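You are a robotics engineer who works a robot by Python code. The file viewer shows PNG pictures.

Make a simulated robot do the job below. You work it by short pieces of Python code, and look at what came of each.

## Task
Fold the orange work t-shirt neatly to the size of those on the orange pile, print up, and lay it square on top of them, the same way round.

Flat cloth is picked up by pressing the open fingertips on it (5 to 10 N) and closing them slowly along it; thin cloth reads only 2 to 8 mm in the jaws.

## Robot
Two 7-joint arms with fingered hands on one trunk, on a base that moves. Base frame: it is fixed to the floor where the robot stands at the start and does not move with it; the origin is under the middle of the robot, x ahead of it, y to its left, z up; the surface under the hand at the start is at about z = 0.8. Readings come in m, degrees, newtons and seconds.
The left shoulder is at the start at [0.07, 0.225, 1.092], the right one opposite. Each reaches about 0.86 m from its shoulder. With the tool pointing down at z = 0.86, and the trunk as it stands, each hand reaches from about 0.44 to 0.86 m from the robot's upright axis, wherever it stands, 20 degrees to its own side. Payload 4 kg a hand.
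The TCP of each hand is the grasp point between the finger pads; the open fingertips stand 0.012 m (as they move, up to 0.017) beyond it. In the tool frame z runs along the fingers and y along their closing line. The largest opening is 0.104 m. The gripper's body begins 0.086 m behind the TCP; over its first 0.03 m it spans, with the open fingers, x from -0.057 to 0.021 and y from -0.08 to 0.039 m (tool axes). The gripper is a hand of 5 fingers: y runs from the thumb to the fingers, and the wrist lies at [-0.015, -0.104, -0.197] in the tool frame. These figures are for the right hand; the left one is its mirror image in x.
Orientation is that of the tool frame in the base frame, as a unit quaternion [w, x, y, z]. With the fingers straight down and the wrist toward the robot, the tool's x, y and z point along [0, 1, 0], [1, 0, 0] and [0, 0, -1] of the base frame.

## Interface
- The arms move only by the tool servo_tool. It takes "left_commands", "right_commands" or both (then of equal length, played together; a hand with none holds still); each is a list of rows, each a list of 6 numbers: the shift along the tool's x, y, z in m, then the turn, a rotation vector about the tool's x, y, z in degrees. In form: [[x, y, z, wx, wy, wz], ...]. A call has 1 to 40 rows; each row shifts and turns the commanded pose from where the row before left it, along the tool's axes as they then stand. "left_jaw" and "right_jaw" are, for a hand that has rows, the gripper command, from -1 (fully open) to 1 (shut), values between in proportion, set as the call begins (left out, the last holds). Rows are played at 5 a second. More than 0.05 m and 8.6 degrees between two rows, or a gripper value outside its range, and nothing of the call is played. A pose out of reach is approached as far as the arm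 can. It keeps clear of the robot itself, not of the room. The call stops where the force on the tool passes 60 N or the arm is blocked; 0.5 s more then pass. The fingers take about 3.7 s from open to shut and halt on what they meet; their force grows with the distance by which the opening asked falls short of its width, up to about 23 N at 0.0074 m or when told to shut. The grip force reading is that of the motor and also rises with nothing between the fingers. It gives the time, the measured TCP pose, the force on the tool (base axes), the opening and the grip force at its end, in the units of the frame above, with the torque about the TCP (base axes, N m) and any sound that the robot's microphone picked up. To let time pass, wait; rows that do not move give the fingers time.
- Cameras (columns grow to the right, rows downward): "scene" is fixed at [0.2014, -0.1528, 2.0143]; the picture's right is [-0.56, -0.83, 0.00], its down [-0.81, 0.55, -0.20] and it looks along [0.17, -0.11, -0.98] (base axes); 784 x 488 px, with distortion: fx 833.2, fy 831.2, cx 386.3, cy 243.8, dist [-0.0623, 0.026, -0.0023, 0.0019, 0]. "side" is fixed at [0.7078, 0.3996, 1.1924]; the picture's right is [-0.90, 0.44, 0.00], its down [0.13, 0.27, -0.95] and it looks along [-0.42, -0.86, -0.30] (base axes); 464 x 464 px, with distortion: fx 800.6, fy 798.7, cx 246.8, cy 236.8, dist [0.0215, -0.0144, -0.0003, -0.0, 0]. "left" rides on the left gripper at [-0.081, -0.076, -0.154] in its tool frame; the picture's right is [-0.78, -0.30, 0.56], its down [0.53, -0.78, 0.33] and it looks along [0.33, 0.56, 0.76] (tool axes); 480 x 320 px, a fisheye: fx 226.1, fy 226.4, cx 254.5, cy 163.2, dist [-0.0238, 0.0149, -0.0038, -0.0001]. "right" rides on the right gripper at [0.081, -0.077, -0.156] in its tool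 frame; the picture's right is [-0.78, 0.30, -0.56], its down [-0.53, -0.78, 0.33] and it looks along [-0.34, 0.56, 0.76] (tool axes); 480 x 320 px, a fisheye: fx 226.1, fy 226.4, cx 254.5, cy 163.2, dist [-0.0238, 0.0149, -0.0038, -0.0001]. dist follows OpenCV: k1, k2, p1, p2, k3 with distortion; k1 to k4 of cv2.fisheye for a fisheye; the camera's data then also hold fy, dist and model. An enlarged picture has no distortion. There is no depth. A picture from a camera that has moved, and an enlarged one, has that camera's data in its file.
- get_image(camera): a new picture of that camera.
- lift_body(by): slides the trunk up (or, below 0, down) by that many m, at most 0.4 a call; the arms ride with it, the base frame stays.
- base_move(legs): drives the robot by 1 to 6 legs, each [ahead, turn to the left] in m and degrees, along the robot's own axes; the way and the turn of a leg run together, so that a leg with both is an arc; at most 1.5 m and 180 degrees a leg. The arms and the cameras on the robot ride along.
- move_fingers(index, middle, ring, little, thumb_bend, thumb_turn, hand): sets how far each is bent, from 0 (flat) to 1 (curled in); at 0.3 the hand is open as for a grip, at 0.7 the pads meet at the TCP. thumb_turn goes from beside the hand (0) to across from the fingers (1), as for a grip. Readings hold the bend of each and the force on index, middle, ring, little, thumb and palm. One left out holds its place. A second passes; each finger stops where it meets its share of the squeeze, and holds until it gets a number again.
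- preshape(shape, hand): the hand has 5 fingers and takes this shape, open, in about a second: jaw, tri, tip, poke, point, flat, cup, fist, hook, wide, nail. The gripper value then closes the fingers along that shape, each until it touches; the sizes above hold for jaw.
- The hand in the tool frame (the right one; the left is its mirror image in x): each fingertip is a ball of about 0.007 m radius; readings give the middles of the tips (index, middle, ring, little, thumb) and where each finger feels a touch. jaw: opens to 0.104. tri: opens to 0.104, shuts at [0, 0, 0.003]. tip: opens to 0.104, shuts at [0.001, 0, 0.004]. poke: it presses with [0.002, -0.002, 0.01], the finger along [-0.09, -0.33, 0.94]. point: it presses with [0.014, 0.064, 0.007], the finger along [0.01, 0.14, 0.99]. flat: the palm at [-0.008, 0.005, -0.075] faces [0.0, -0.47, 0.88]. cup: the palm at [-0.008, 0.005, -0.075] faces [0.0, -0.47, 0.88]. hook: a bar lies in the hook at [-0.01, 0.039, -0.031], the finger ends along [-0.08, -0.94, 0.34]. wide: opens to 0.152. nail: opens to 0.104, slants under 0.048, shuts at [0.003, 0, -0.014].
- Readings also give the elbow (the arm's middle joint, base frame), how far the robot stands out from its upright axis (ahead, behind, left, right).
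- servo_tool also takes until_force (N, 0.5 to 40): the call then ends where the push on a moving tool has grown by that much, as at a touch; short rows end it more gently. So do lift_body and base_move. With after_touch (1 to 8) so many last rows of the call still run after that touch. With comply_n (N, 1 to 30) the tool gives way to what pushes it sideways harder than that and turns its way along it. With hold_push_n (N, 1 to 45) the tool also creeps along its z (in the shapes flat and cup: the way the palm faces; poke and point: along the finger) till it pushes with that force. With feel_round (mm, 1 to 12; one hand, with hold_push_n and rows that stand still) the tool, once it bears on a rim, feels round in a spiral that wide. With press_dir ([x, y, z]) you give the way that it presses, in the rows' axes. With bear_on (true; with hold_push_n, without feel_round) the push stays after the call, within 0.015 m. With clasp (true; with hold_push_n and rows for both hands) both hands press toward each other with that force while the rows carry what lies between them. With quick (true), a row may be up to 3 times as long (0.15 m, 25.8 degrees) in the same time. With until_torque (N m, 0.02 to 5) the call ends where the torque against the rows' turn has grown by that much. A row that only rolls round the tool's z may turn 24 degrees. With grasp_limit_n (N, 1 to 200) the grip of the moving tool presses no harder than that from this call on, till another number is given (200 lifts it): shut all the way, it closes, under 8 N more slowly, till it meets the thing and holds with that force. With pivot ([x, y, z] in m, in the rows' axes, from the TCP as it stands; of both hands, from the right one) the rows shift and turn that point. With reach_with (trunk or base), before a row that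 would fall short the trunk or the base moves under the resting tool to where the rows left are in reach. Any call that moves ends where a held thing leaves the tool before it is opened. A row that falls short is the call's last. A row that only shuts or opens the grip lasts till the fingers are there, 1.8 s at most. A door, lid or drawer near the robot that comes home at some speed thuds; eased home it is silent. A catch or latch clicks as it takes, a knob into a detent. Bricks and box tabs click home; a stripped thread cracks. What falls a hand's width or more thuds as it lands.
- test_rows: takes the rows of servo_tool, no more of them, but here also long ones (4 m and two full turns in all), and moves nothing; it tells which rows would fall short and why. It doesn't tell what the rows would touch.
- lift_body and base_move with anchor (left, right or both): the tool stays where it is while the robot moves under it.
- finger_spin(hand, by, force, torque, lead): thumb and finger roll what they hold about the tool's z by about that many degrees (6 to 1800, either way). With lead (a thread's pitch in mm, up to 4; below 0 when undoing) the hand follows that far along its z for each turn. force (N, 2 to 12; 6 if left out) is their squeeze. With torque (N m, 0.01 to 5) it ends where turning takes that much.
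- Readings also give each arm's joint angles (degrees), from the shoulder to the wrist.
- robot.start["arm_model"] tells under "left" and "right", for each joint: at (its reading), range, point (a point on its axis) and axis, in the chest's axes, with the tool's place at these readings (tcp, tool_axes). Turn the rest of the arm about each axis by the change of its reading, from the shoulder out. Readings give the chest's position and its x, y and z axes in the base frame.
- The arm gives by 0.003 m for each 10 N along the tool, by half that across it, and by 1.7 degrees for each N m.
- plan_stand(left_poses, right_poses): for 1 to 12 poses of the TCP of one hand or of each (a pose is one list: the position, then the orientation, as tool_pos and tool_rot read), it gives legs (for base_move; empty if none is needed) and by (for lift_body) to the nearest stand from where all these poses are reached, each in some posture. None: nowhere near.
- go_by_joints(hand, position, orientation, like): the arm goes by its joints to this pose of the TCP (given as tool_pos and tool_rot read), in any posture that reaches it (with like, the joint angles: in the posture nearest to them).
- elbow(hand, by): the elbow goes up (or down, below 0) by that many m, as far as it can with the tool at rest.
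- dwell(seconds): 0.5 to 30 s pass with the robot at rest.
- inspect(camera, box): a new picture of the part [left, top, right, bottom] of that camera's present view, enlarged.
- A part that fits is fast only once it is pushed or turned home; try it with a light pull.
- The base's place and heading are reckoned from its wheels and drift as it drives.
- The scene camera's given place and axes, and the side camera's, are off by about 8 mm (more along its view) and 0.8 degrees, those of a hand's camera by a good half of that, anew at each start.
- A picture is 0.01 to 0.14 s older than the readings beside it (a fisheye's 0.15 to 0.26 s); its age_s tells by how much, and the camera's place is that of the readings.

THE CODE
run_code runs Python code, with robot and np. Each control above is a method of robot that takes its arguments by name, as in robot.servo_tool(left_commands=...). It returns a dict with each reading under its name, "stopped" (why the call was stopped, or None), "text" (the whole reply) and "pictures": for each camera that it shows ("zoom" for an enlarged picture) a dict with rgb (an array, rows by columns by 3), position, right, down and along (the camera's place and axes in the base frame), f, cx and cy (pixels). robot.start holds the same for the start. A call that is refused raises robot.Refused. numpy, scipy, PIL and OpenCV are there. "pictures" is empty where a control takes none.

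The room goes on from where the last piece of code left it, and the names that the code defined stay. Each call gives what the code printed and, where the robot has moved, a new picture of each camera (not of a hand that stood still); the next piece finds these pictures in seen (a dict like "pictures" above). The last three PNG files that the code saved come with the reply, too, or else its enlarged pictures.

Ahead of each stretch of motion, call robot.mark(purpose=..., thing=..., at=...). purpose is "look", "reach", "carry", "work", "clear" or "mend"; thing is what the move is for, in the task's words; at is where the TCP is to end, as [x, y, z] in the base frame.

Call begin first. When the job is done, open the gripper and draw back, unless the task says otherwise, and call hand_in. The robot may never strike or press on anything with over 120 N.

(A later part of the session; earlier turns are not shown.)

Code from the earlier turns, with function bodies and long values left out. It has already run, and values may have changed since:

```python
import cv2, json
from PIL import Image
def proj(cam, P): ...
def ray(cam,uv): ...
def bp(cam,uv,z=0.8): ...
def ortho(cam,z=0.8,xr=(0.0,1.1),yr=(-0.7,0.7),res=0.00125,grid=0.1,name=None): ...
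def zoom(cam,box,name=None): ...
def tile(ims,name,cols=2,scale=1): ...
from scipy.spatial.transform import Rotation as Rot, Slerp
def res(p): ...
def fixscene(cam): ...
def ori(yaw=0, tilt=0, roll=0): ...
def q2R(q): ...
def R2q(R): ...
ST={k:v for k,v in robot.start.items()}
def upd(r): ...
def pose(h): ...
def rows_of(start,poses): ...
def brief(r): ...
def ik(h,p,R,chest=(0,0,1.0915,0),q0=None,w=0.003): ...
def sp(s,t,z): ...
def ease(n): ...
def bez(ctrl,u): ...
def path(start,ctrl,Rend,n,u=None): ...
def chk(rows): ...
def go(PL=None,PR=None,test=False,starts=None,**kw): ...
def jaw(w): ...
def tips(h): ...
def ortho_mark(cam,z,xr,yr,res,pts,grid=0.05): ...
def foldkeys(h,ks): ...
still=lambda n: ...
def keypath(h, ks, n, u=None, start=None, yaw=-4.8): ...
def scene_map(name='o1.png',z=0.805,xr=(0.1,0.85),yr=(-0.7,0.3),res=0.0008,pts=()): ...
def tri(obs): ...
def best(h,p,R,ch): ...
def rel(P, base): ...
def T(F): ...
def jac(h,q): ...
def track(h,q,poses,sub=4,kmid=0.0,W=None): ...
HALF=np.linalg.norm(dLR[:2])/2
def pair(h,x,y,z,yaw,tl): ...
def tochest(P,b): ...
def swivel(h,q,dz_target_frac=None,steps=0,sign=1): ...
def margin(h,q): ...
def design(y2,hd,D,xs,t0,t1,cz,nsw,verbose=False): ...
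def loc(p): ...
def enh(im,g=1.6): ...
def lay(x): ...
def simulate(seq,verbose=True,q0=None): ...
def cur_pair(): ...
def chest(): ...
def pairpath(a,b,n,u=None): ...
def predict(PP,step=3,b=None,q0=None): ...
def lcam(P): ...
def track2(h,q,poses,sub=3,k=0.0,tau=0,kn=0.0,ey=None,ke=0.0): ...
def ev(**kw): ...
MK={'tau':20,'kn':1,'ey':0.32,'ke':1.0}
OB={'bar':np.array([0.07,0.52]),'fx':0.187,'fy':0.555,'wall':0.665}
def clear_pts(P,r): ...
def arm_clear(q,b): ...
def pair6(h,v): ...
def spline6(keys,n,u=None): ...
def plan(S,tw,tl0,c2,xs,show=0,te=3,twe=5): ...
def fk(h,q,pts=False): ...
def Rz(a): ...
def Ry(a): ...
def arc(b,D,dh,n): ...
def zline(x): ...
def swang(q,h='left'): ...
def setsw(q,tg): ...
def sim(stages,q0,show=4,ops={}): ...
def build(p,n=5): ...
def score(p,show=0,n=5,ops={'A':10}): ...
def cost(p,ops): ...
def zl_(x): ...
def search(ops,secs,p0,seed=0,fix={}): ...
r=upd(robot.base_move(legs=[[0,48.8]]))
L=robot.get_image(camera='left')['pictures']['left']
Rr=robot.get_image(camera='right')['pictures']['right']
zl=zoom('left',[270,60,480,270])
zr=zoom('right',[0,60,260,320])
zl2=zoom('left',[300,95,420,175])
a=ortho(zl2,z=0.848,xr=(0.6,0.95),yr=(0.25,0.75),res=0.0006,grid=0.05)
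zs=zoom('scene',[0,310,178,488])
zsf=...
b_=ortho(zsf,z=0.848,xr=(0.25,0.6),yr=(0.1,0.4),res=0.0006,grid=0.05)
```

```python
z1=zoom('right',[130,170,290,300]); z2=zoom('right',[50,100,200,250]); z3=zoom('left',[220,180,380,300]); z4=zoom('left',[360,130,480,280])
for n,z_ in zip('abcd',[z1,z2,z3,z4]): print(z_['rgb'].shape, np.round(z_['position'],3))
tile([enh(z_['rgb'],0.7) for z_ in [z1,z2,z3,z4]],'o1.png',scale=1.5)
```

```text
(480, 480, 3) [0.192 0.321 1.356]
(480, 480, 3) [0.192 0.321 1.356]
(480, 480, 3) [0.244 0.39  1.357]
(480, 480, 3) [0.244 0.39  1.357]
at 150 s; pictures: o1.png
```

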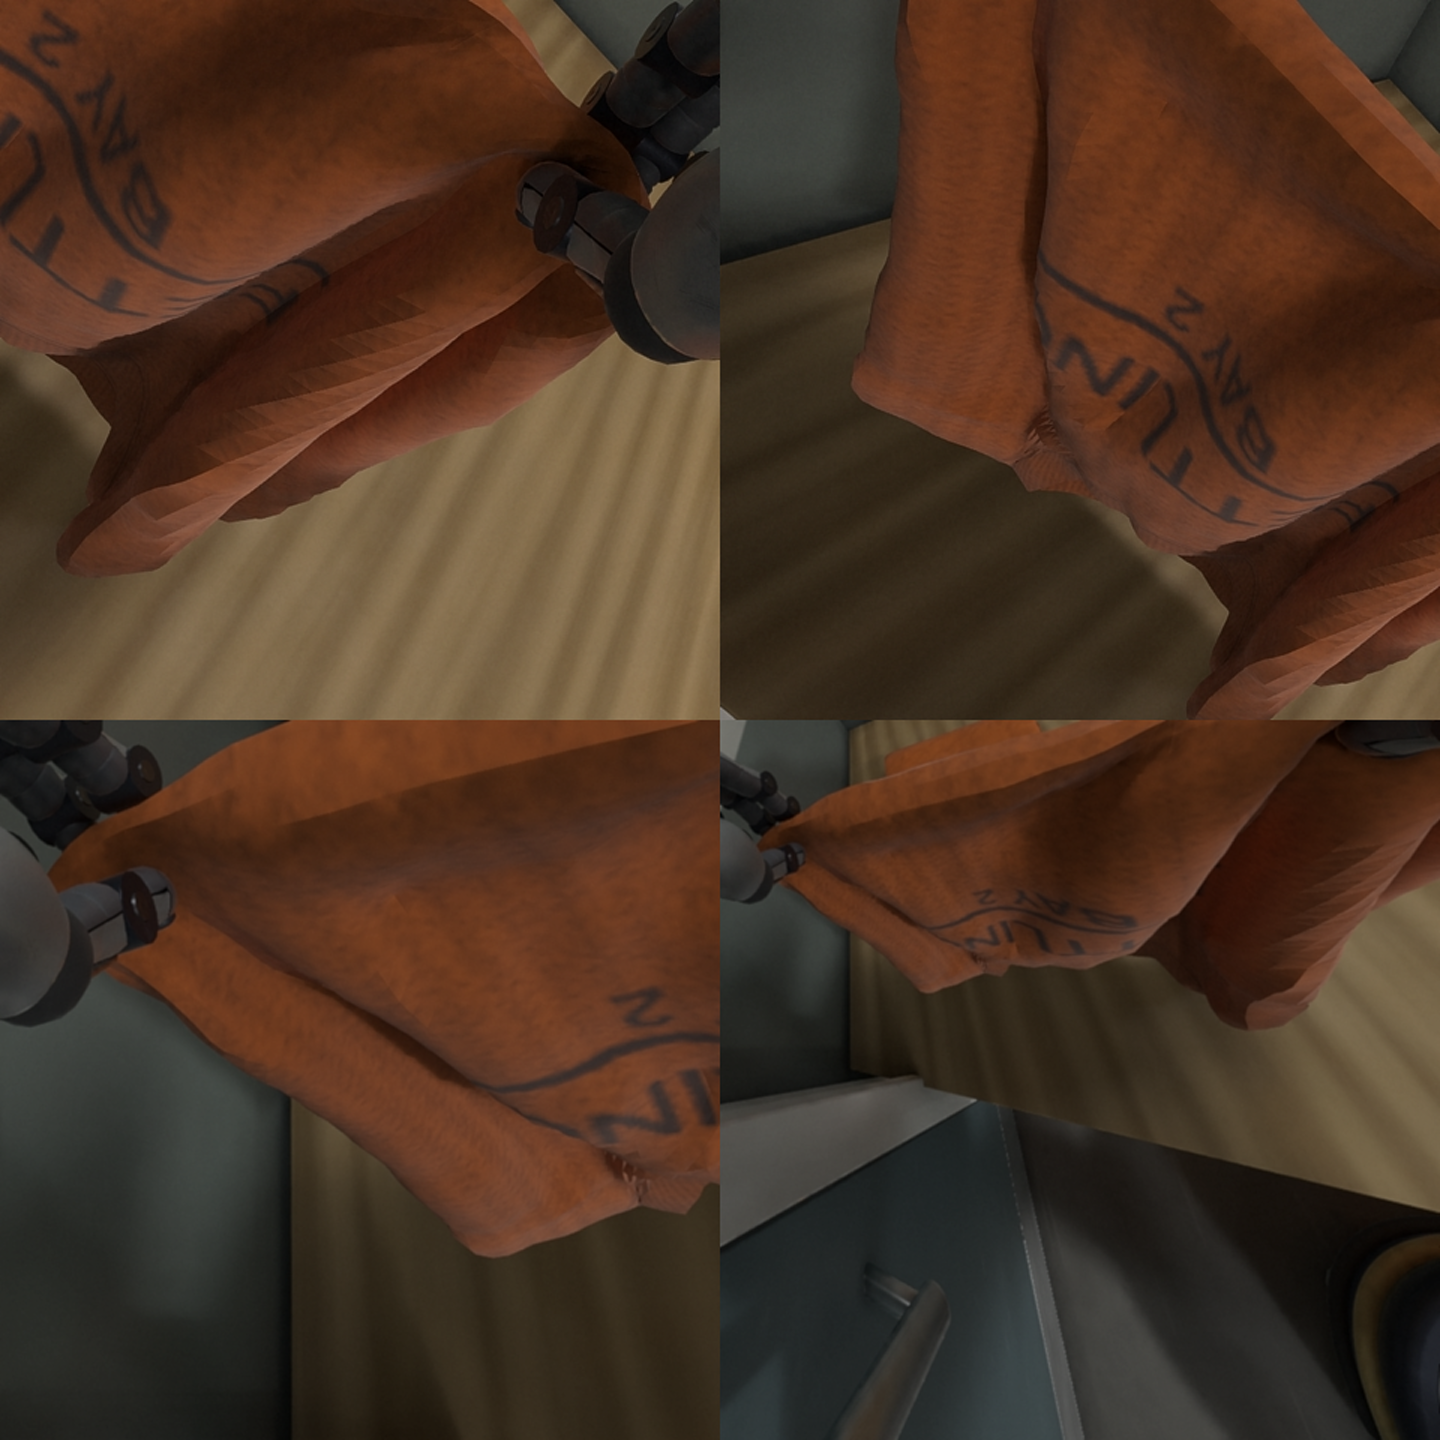

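```python
c0=np.array([-0.179,-0.084]); DL=1.2
def PF(x,y): return (Rz(DL)[:2,:2]@(np.array([x,y])-c0)+c0)
OB_old=dict(OB)
fc=PF(0.187,0.555); OB={'bar':PF(0.07,0.52),'fx':fc[0],'fy':fc[1],'wall':0.675}
print(OB)
# check by picture
pts=bp(z4,[[135,235],[170,255]],0.8); print(pts)
Image.fromarray(ortho_mark(z4,0.8,(0.0,0.35),(0.4,0.75),0.0006,[fc])).save('o1.png')
YAWP=1.2
def yc(x): return 0.437+(x-0.72)*np.tan(np.radians(YAWP))
c_,yw=cur_pair(); b0=chest()
print([ (pose(h)[0]-pair6(h,[*c_,yw,11,22])[0]).round(4) for h in ['left','right']],[np.degrees(Rot.from_matrix(pose(h)[1].T@pair6(h,[*c_,yw,11,22])[1]).magnitude()).round(1) for h in ['left','right']])
q0={h:np.array(ST[h+'_joint angles']) for h in ['left','right']}
KA=[[*c_,yw,11,22],[0.338,yc(0.34)-0.03,1.16,YAWP,11,22],[0.385,yc(0.39)-0.006,1.125,YAWP,12,19],[0.45,yc(0.45),1.083,YAWP,22,11]]
PA,VA=spline6(KA,22)
b1=arc(b0,0.146,0,8); 
KB=[KA[-1],[0.51,yc(0.51),1.038,YAWP,22,5],[0.577,yc(0.577),0.98,YAWP,22,0]]
PB,VB=spline6(KB,14)
b2=arc(b1[-1],0.153,-6.5,8)
KC=[KB[-1],[0.65,yc(0.65),0.922,YAWP,12,0],[0.72,yc(0.72),0.877,YAWP,1,0]]
PC,VC=spline6(KC,16)
hold=lambda P,n:{h:[P[h][-1]]*n for h in P}
w,mg,q=sim([('A',b0,PA),('d1',b1,hold(PA,8)),('B',b1[-1],PB),('d2',b2,hold(PB,8)),('C',b2[-1],PC)],q0,show=3)
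print(w,mg,q)
print(T(PA))
```

```text
{'bar': array([0.05729617, 0.5250822 ]), 'fx': np.float64(0.17353752384632837), 'fy': np.float64(0.5625247824177351), 'wall': 0.675}
[[0.18559778 0.56697863 0.8       ]
 [0.16958901 0.50703476 0.8       ]]
[array([-0.    ,  0.0001,  0.0001]), array([ 0.    , -0.0001, -0.    ])] [np.float64(0.2), np.float64(0.1)]
A 0 [0.32 0.5  1.22] [ 71  19  -3  76  24 -97  -3] sw 9 el [0.01 0.37 1.14] wr [0.18 0.47 1.39] [0.052 0.048 0.13 ] | R [  99   -6  -71   70   42 -100   71]
A 3 [0.32 0.5  1.2 ] [ 68  19  -3  77  25 -95  -3] sw 10 el [0.01 0.37 1.13] wr [0.18 0.47 1.37] [0.051 0.048 0.129] | R [ 99  -5 -74  72  44 -97  74]
A 6 [0.33 0.51 1.17] [ 65  19  -3  76  24 -91  -3] sw 11 el [0.   0.37 1.11] wr [0.19 0.47 1.34] [0.052 0.044 0.124] | R [ 97  -5 -77  71  43 -94  75]
A 9 [0.36 0.52 1.14] [ 65  18  -3  68  24 -84  -7] sw 11 el [0.01 0.37 1.11] wr [0.21 0.49 1.31] [0.052 0.035 0.109] | R [ 95  -6 -80  65  41 -88  74]
A 12 [0.39 0.53 1.12] [ 68  16  -4  55  26 -74 -13] sw 10 el [0.02 0.36 1.12] wr [0.24 0.51 1.28] [0.057 0.036 0.095] | R [ 93  -9 -82  56  40 -81  71]
A 15 [0.42 0.54 1.1 ] [ 70  15  -4  47  30 -65 -20] sw 9 el [0.02 0.36 1.13] wr [0.26 0.52 1.25] [0.061 0.04  0.091] | R [ 91  -9 -85  51  36 -75  71]
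A 18 [0.44 0.54 1.09] [ 70  15  -4  41  36 -57 -27] sw 8 el [0.03 0.36 1.13] wr [0.27 0.53 1.23] [0.063 0.039 0.089] | R [ 90 -10 -88  49  33 -72  73]
A 21 [0.45 0.54 1.08] [ 71  15  -5  39  39 -55 -30] sw 9 el [0.03 0.36 1.14] wr [0.27 0.53 1.22] [0.063 0.038 0.089] | R [ 90 -10 -89  48  31 -70  73]
d1 0 [0.45 0.54 1.08] [ 66  16  -5  49  38 -58 -26] sw 11 el [0.03 0.37 1.11] wr [0.27 0.53 1.22] [0.059 0.037 0.089] | R [ 90  -7 -90  56  31 -74  76]
d1 3 [0.45 0.54 1.08] [ 55  19  -4  70  38 -67 -18] sw 14 el [0.04 0.39 1.06] wr [0.27 0.53 1.22] [0.048 0.033 0.089] | R [ 90  -3 -90  72  30 -84  82]
d1 6 [0.45 0.54 1.08] [ 46  22  -1  87  38 -73 -12] sw 16 el [0.06 0.42 1.02] wr [0.27 0.53 1.22] [0.038 0.03  0.089] | R [ 90   0 -90  85  30 -94  88]
d1 7 [0.45 0.54 1.08] [ 43  23   0  91  39 -75 -11] sw 17 el [0.06 0.43 1.01] wr [0.27 0.53 1.22] [0.035 0.028 0.089] | R [ 90   0 -90  89  30 -97  89]
B 0 [0.45 0.54 1.08] [ 43  23   0  91  39 -75 -11] sw 16 el [0.06 0.43 1.01] wr [0.27 0.53 1.22] [0.035 0.028 0.089] | R [ 90   0 -90  89  30 -96  90]
B 3 [0.47 0.54 1.07] [ 45  21  -1  85  40 -71 -15] sw 16 el [0.07 0.42 1.02] wr [0.29 0.54 1.2 ] [0.04  0.034 0.089] | R [ 89   1 -92  86  29 -92  89]
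B 6 [0.51 0.54 1.03] [ 49  19  -4  72  43 -64 -24] sw 15 el [0.09 0.41 1.03] wr [0.33 0.55 1.17] [0.052 0.046 0.078] | R [ 87   3 -94  80  27 -85  88]
B 9 [0.55 0.54 1.  ] [ 54  16  -5  57  47 -58 -34] sw 13 el [0.12 0.41 1.05] wr [0.37 0.56 1.14] [0.069 0.061 0.067] | R [ 84   3 -96  73  25 -77  87]
B 12 [0.57 0.54 0.98] [ 58  14  -7  45  51 -53 -41] sw 13 el [0.14 0.41 1.07] wr [0.4  0.57 1.12] [0.079 0.071 0.062] | R [ 82   2 -97  68  24 -72  86]
B 13 [0.57 0.54 0.98] [ 58  14  -7  44  52 -52 -42] sw 14 el [0.14 0.41 1.07] wr [0.4  0.57 1.12] [0.079 0.071 0.062] | R [ 82   2 -97  67  23 -72  86]
d2 0 [0.57 0.54 0.98] [ 53  17  -8  55  51 -55 -36] sw 17 el [0.14 0.42 1.05] wr [0.4  0.57 1.12] [0.069 0.064 0.062] | R [ 82   3 -97  72  23 -75  88]
d2 3 [0.57 0.54 0.98] [ 39  23  -4  78  50 -60 -26] sw 21 el [0.14 0.44 1.  ] wr [0.4  0.57 1.12] [0.051 0.05  0.062] | R [ 79   3 -94  83  19 -84  89]
d2 6 [0.57 0.54 0.98] [ 26  29   2  95  51 -64 -20] sw 25 el [0.14 0.47 0.97] wr [0.4  0.57 1.12] [0.041 0.035 0.062] | R [ 75   1 -93  92  15 -93  90]
d2 7 [0.57 0.54 0.98] [ 21  30   5 100  52 -64 -18] sw 26 el [0.15 0.47 0.96] wr [0.4  0.57 1.12] [0.038 0.031 0.062] | R [ 72   0 -90  95  12 -96  88]
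C 0 [0.58 0.54 0.98] [ 22  30   5  99  52 -64 -18] sw 26 el [0.15 0.47 0.96] wr [0.4  0.57 1.12] [0.04  0.032 0.062] | R [ 69   0 -87  95   9 -97  84]
C 3 [0.6  0.54 0.96] [ 25  29   2  94  50 -64 -19] sw 26 el [0.17 0.47 0.97] wr [0.43 0.57 1.11] [0.056 0.04  0.061] | R [ 71   2 -89  91  13 -91  87]
C 6 [0.63 0.55 0.93] [ 32  26  -4  83  46 -64 -20] sw 25 el [0.2  0.47 0.98] wr [0.48 0.57 1.09] [0.09  0.048 0.06 ] | R [ 73   3 -91  83  20 -81  87]
C 9 [0.67 0.55 0.9 ] [ 42  22  -9  66  43 -63 -23] sw 23 el [0.25 0.46 1.01] wr [0.53 0.57 1.08] [0.125 0.078 0.059] | R [ 74   3 -93  72  28 -70  83]
C 12 [0.71 0.55 0.88] [ 52  18 -13  48  41 -61 -26] sw 21 el [0.3  0.45 1.04] wr [0.58 0.57 1.07] [0.148 0.115 0.058] | R [ 71   1 -87  59  33 -63  72]
C 15 [0.72 0.55 0.88] [ 57  16 -14  39  41 -59 -28] sw 21 el [0.32 0.45 1.06] wr [0.6  0.57 1.07] [0.154 0.129 0.057] | R [ 73  -1 -90  54  39 -58  70]
[0.035 0.028 0.057] {'left': (np.float64(18.489382379696167), 6), 'right': (np.float64(13.121093288908046), 2)} {'left': array([ 56.7902262 ,  15.68591291, -14.35238722,  38.63211309,
        40.82967782, -58.58397149, -28.39373198]), 'right': array([ 72.91603186,  -0.75728379, -90.12580012,  53.60021356,
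        39.19893347, -58.42851855,  70.25945182]), 'j4': np.float64(38.536075220012115)}
every row is in reach
left fingertips at the last pose, as now bent (base frame): [[0.46, 0.532, 1.083], [0.457, 0.552, 1.082], [0.447, 0.569, 1.083], [0.44, 0.583, 1.094], [0.442, 0.539, 1.078]]
right fingertips at the last pose, as now bent (base frame): [[0.464, 0.326, 1.083], [0.462, 0.313, 1.084], [0.463, 0.296, 1.086], [0.465, 0.283, 1.098], [0.448, 0.327, 1.082]]
at 150 s; pictures: scene, side, o1.png
```

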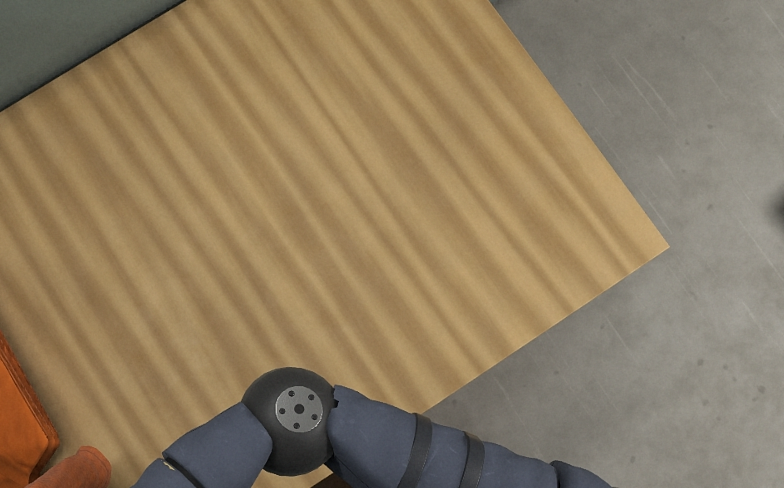

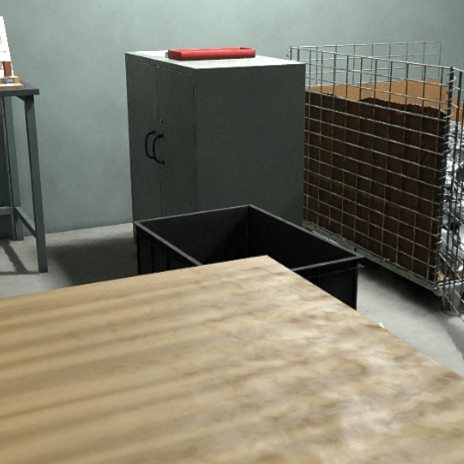

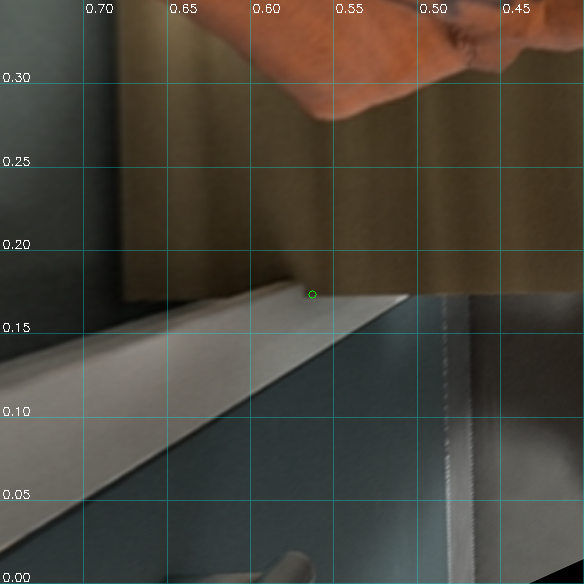

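```python
robot.mark(purpose='carry',thing='orange work t-shirt',at=[float(x) for x in KA[-1][:3]])
r=go(PA['left'],PA['right'])
print(swang(ST['left_joint angles']),arm_clear(ST['left_joint angles'],chest()))
```

```text
t 154.7 stopped None
left [0.4475, 0.5409, 1.0828] yaw,tilt,roll [ 9.7 24.3 -1.8] F [-0.3, -0.6, 0.2] w 0.0025 gf 22.7 [0.0, 0.1, 0.1, 0.0, 0.0, 0.0] q [70.7, 13.3, -0.3, 38.4, 35.5, -55.6, -31.3] elb [0.031, 0.352, 1.134]
right [0.4522, 0.322, 1.0832] yaw,tilt,roll [21.  23.1 -4.2] F [1.0, 0.4, 0.4] w 0.0025 gf 22.9 [0.0, 0.0, 0.2, 0.1, 0.0, 0.0] q [92.5, -10.0, -94.5, 48.2, 36.4, -68.9, 75.4] elb [0.237, -0.047, 1.234]
base [-0.1763, -0.0845, 26.2] chest [-0.179, -0.0841, 1.2216]
4.602094604289131 (array([0.066, 0.039, 0.089]), array([0.03160617, 0.35215153, 1.13438154]), array([0.27025397, 0.53192624, 1.21914054]))
at 155 s; pictures: scene, right, left, side
```

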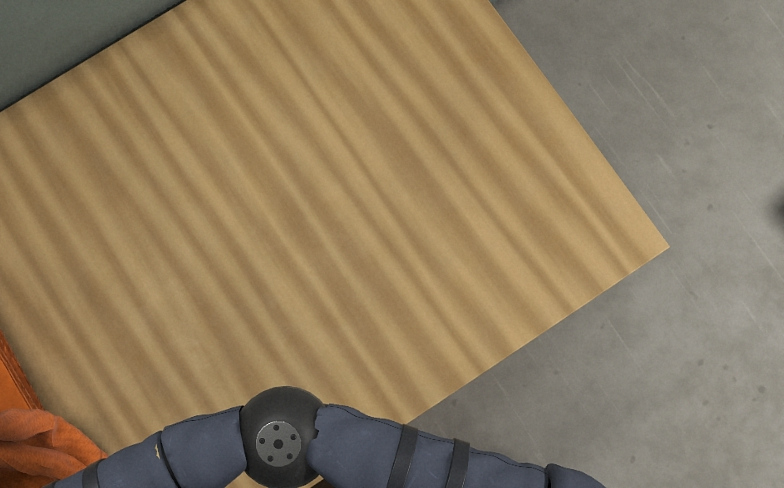

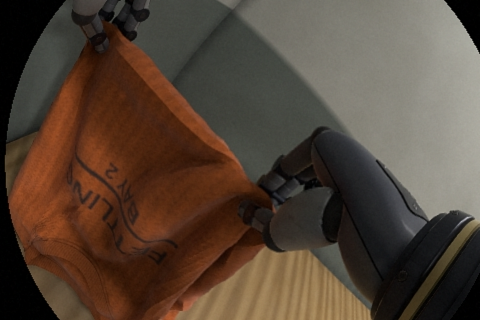

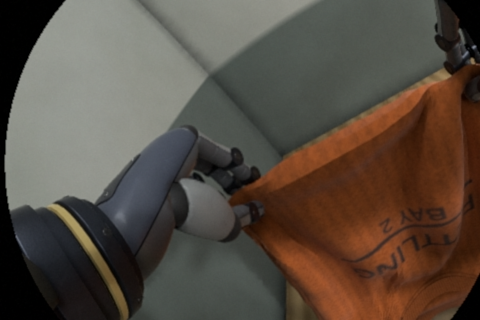

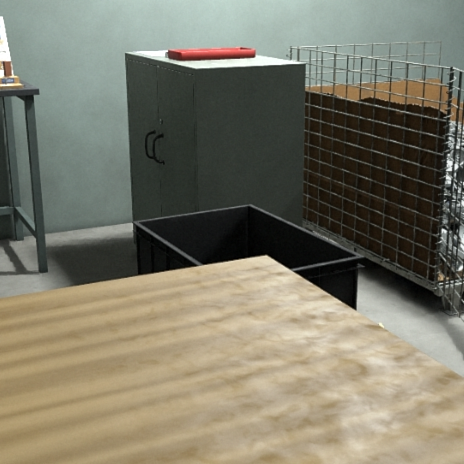

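```python
zs=zoom('scene',[0,340,148,488]); z1=zoom('right',[0,120,240,320]); z2=zoom('right',[100,180,300,320]); z3=zoom('left',[270,150,480,320])
tile([enh(z_['rgb'],0.75) for z_ in [zs,z1,z2,z3]],'o1.png',scale=1.2)
a=ortho(z1,z=0.83,xr=(0.15,0.6),yr=(0.15,0.7),res=0.001,grid=0.05)
b_=ortho(z3,z=0.83,xr=(0.15,0.6),yr=(0.15,0.7),res=0.001,grid=0.05)
c_=ortho(fixscene(zs),z=0.83,xr=(0.15,0.6),yr=(0.15,0.7),res=0.001,grid=0.05)
d_=ortho(z2,z=0.83,xr=(0.15,0.6),yr=(0.15,0.7),res=0.001,grid=0.05)
tile([enh(x,0.75) for x in [a,b_,c_,d_]],'o2.png')
```

```text
at 155 s; pictures: o1.png, o2.png
```

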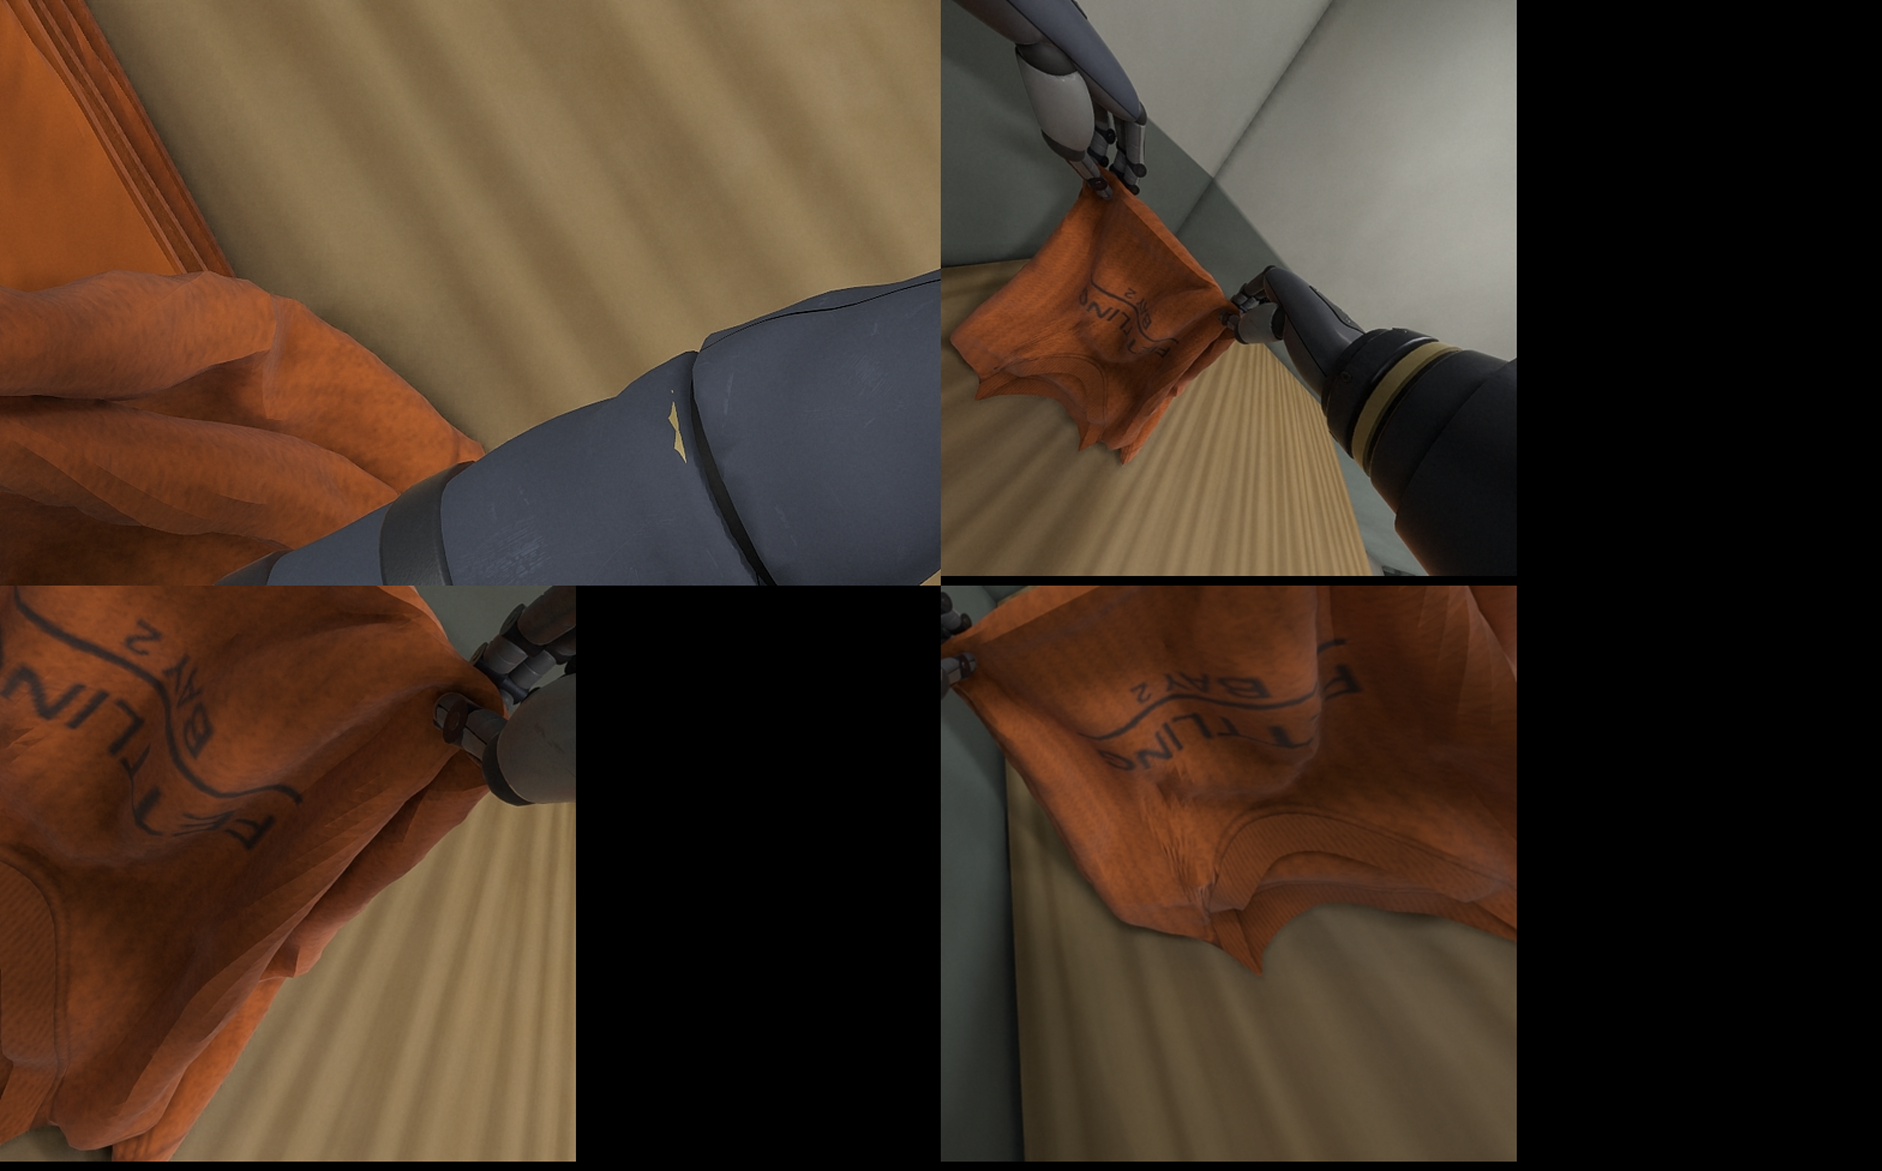

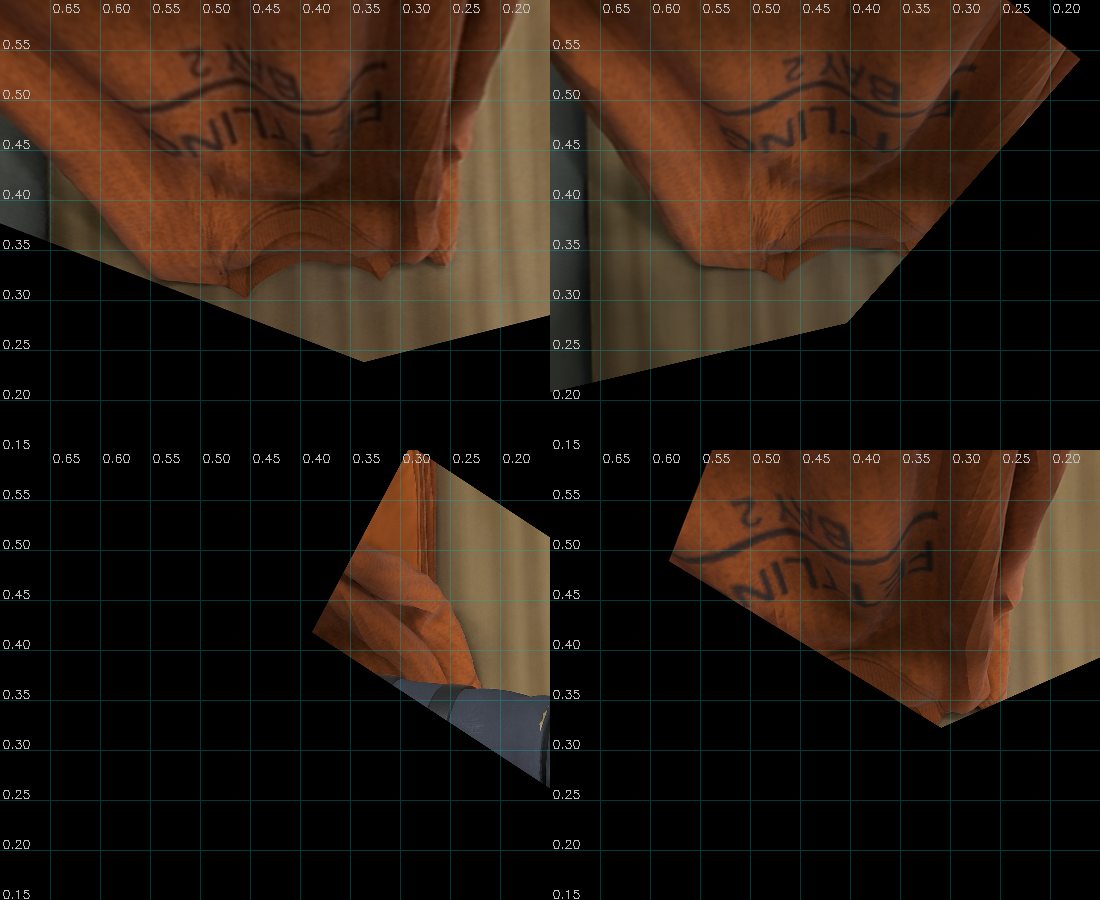

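```python
r=upd(robot.base_move(legs=[[0.146,0]],anchor='both')); brief(r)
print([l for l in r['text'].split('\n') if 'stop' in l or 'short' in l])
print(cur_pair(),swang(ST['left_joint angles']),arm_clear(ST['left_joint angles'],chest()))
```

```text
t 159.0 stopped None
left [0.4487, 0.5428, 1.0834] yaw,tilt,roll [ 9.8 24.3 -1.8] F [0.1, 0.9, -0.2] w 0.0022 gf 23.0 [0.0, 0.1, 0.0, 0.0, 0.1, 0.0] q [43.4, 18.9, 4.2, 91.3, 35.7, -77.5, -14.2] elb [0.078, 0.411, 1.01]
right [0.4536, 0.3238, 1.0835] yaw,tilt,roll [21.1 23.1 -4.2] F [2.4, 1.0, 0.6] w 0.0025 gf 22.9 [0.1, 0.0, 0.0, 0.0, 0.0, 0.0] q [94.5, -0.2, -94.6, 88.9, 34.9, -94.2, 93.2] elb [0.402, -0.029, 1.247]
base [-0.0481, -0.019, 26.0] chest [-0.0458, -0.0192, 1.223]
['stops so far: 3']
(array([0.45115, 0.4333 , 1.08345]), np.float64(1.2817465048696022)) 10.600245983400036 (array([0.05 , 0.033, 0.087]), array([0.07732283, 0.41107652, 1.01019396]), array([0.27137691, 0.5338405 , 1.21930594]))
at 159 s; pictures: scene, side
```

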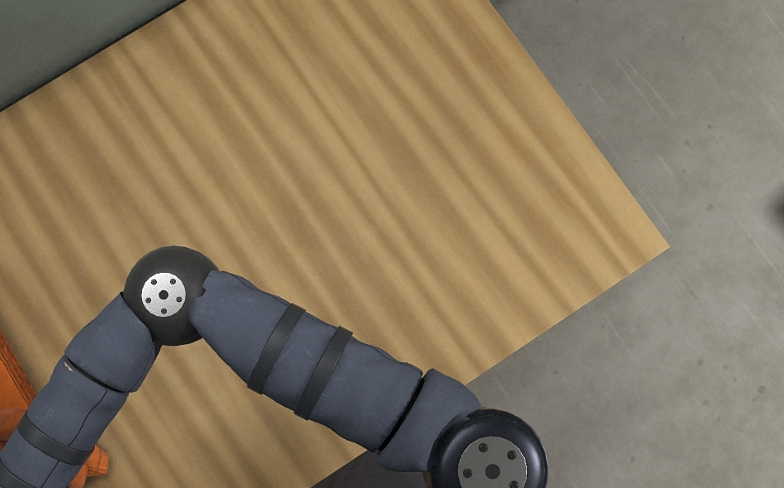

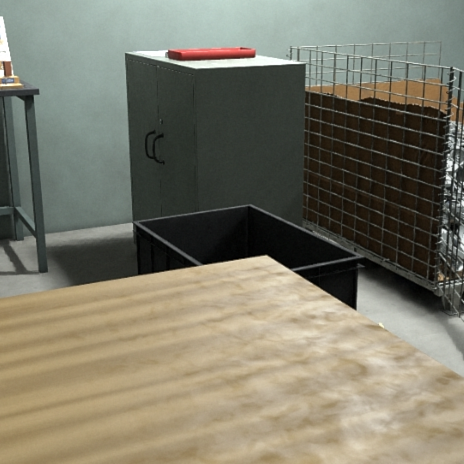

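```python
zs=zoom('scene',[0,340,148,488]); z1=zoom('right',[0,120,240,320]); z3=zoom('left',[270,150,480,320])
a=ortho(z1,z=0.8,xr=(0.15,0.95),yr=(0.1,0.75),res=0.001,grid=0.05)
b_=ortho(z3,z=0.8,xr=(0.15,0.95),yr=(0.1,0.75),res=0.001,grid=0.05)
tile([enh(x,0.75) for x in [a,b_]],'o2.png')
c_=ortho(fixscene(zs),z=0.81,xr=(0.25,0.6),yr=(0.15,0.45),res=0.0005,grid=0.05)
tile([zs['rgb'],c_],'o1.png')
z5=zoom('right',[0,200,200,320]); z6=zoom('right',[60,220,260,320])
tile([enh(x['rgb'],0.75) for x in [z5,z6]],'o3.png',scale=1.5)
```

```text
at 159 s; pictures: o2.png, o1.png, o3.png
```

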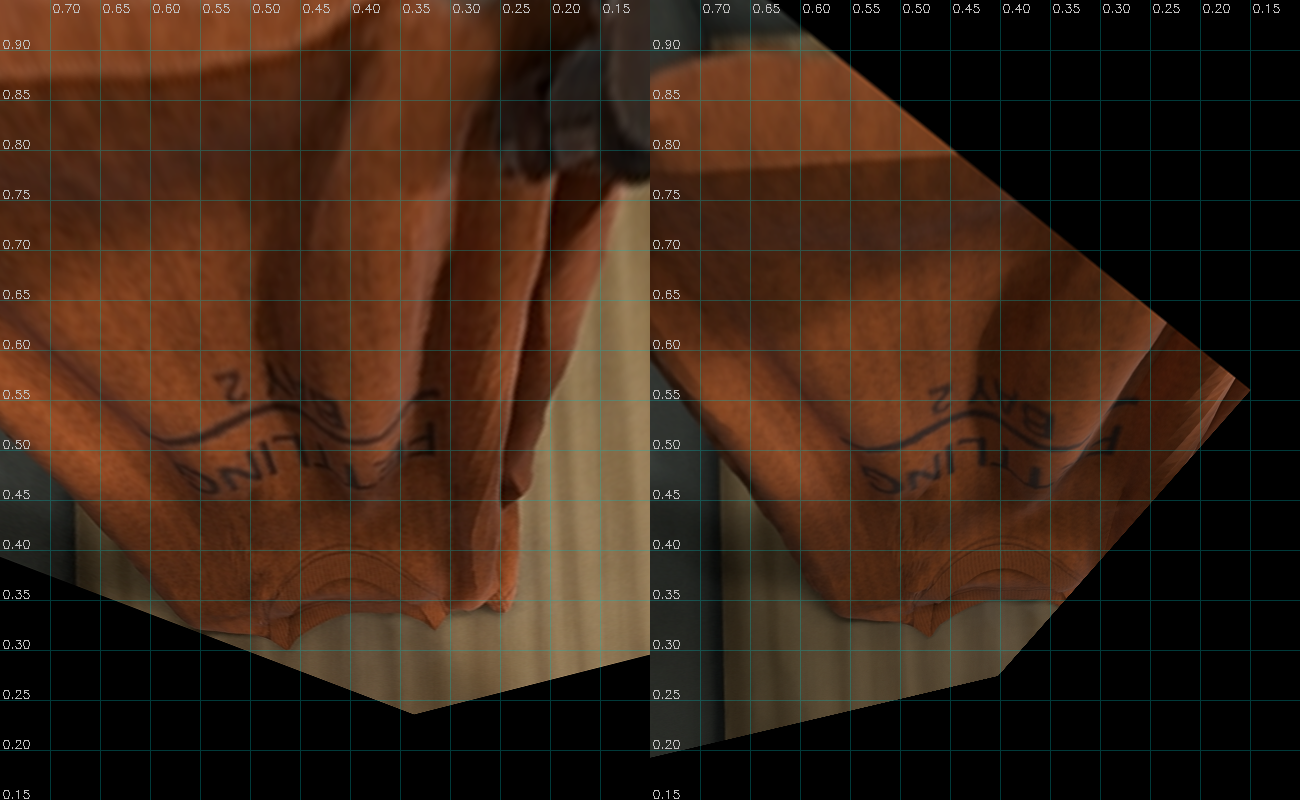

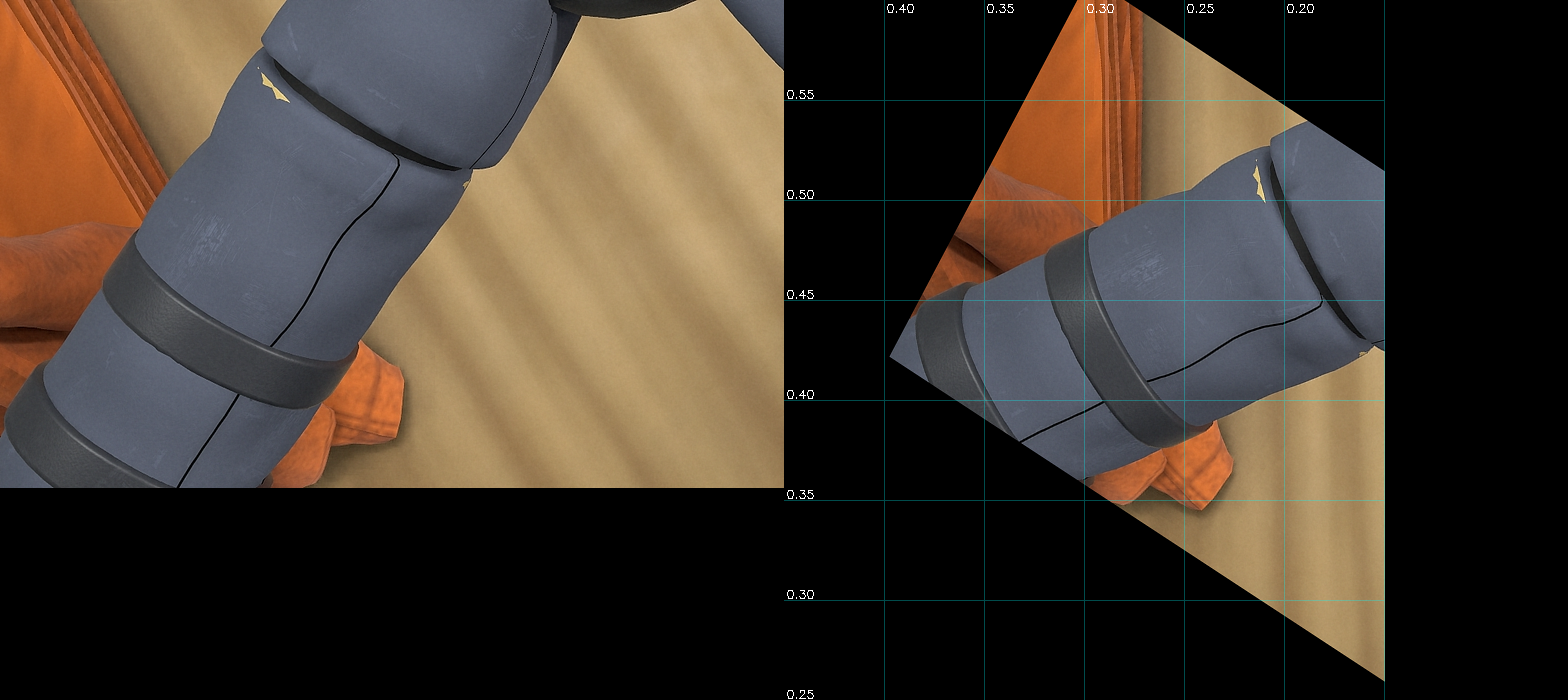

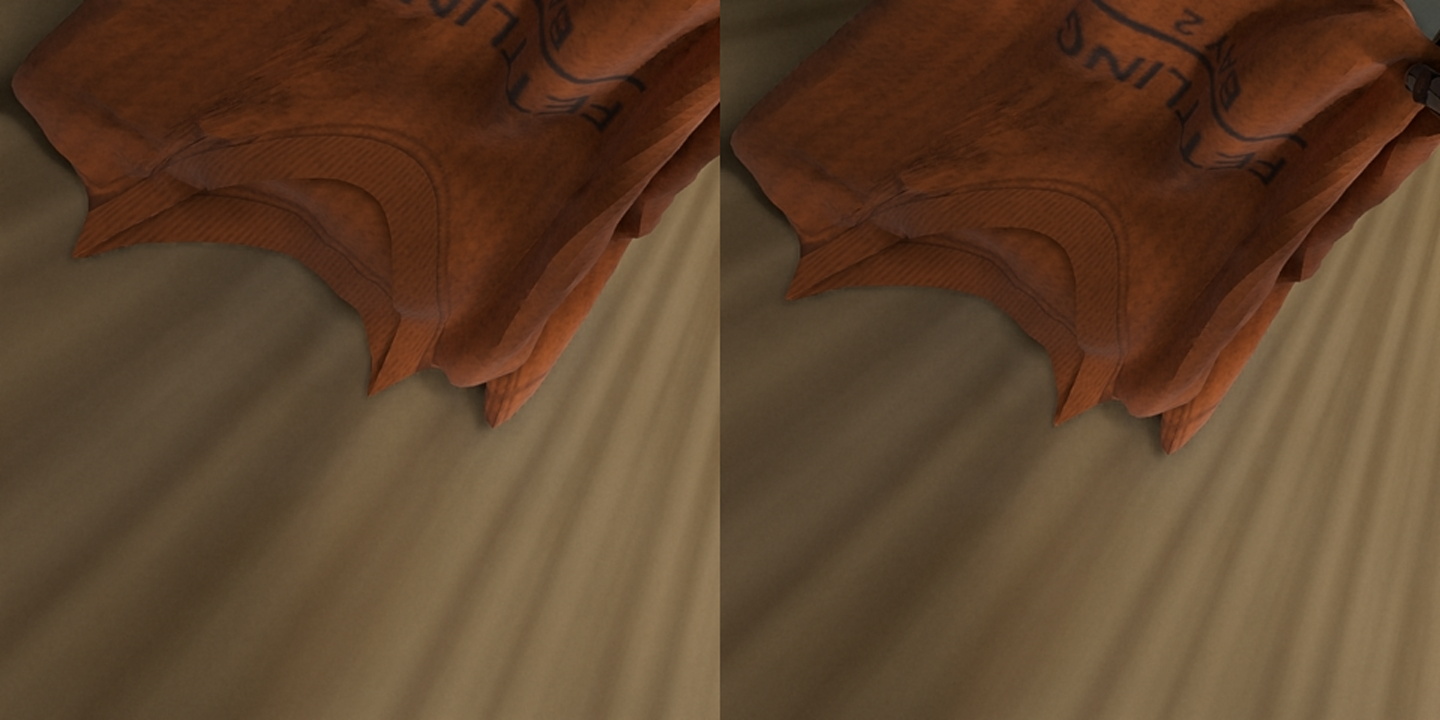

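```python
b=chest()
W={h:fk(h,np.array(ST[h+'_joint angles']),True)[2]@Rz(b[3]).T+b[:3] for h in ['left','right']}
print(W['right'].round(3), ST['right_elbow'])
ze=fixscene(zoom('scene',[100,225,240,365])); zsh=fixscene(zoom('scene',[420,368,560,488]))
out=[]
for cam,p,rr in [(ze,W['right'][3],0.052),(zsh,W['right'][1],0.06)]:
    im=cam['rgb'].copy(); uv=proj(cam,np.array(p)[None])[0]; d=np.linalg.norm(p-cam['position'])
    cv2.circle(im,(int(uv[0]),int(uv[1])),4,(0,255,0),1); cv2.circle(im,(int(uv[0]),int(uv[1])),int(cam['f']*rr/d),(0,255,0),1); out.append(im); print(uv,cam['f']/d)
tile(out,'o1.png')
```

```text
[[ 0.085 -0.128  1.223]
 [ 0.115 -0.191  1.223]
 [ 0.204 -0.148  1.231]
 [ 0.402 -0.028  1.247]
 [ 0.379  0.07   1.241]
 [ 0.291  0.261  1.225]
 [ 0.337  0.275  1.197]] [0.402, -0.029, 1.247]
[378.4392254  254.73504679] 3551.1488200041704
[345.88322523 379.75266301] 4147.232172793567
at 159 s; pictures: o1.png
```

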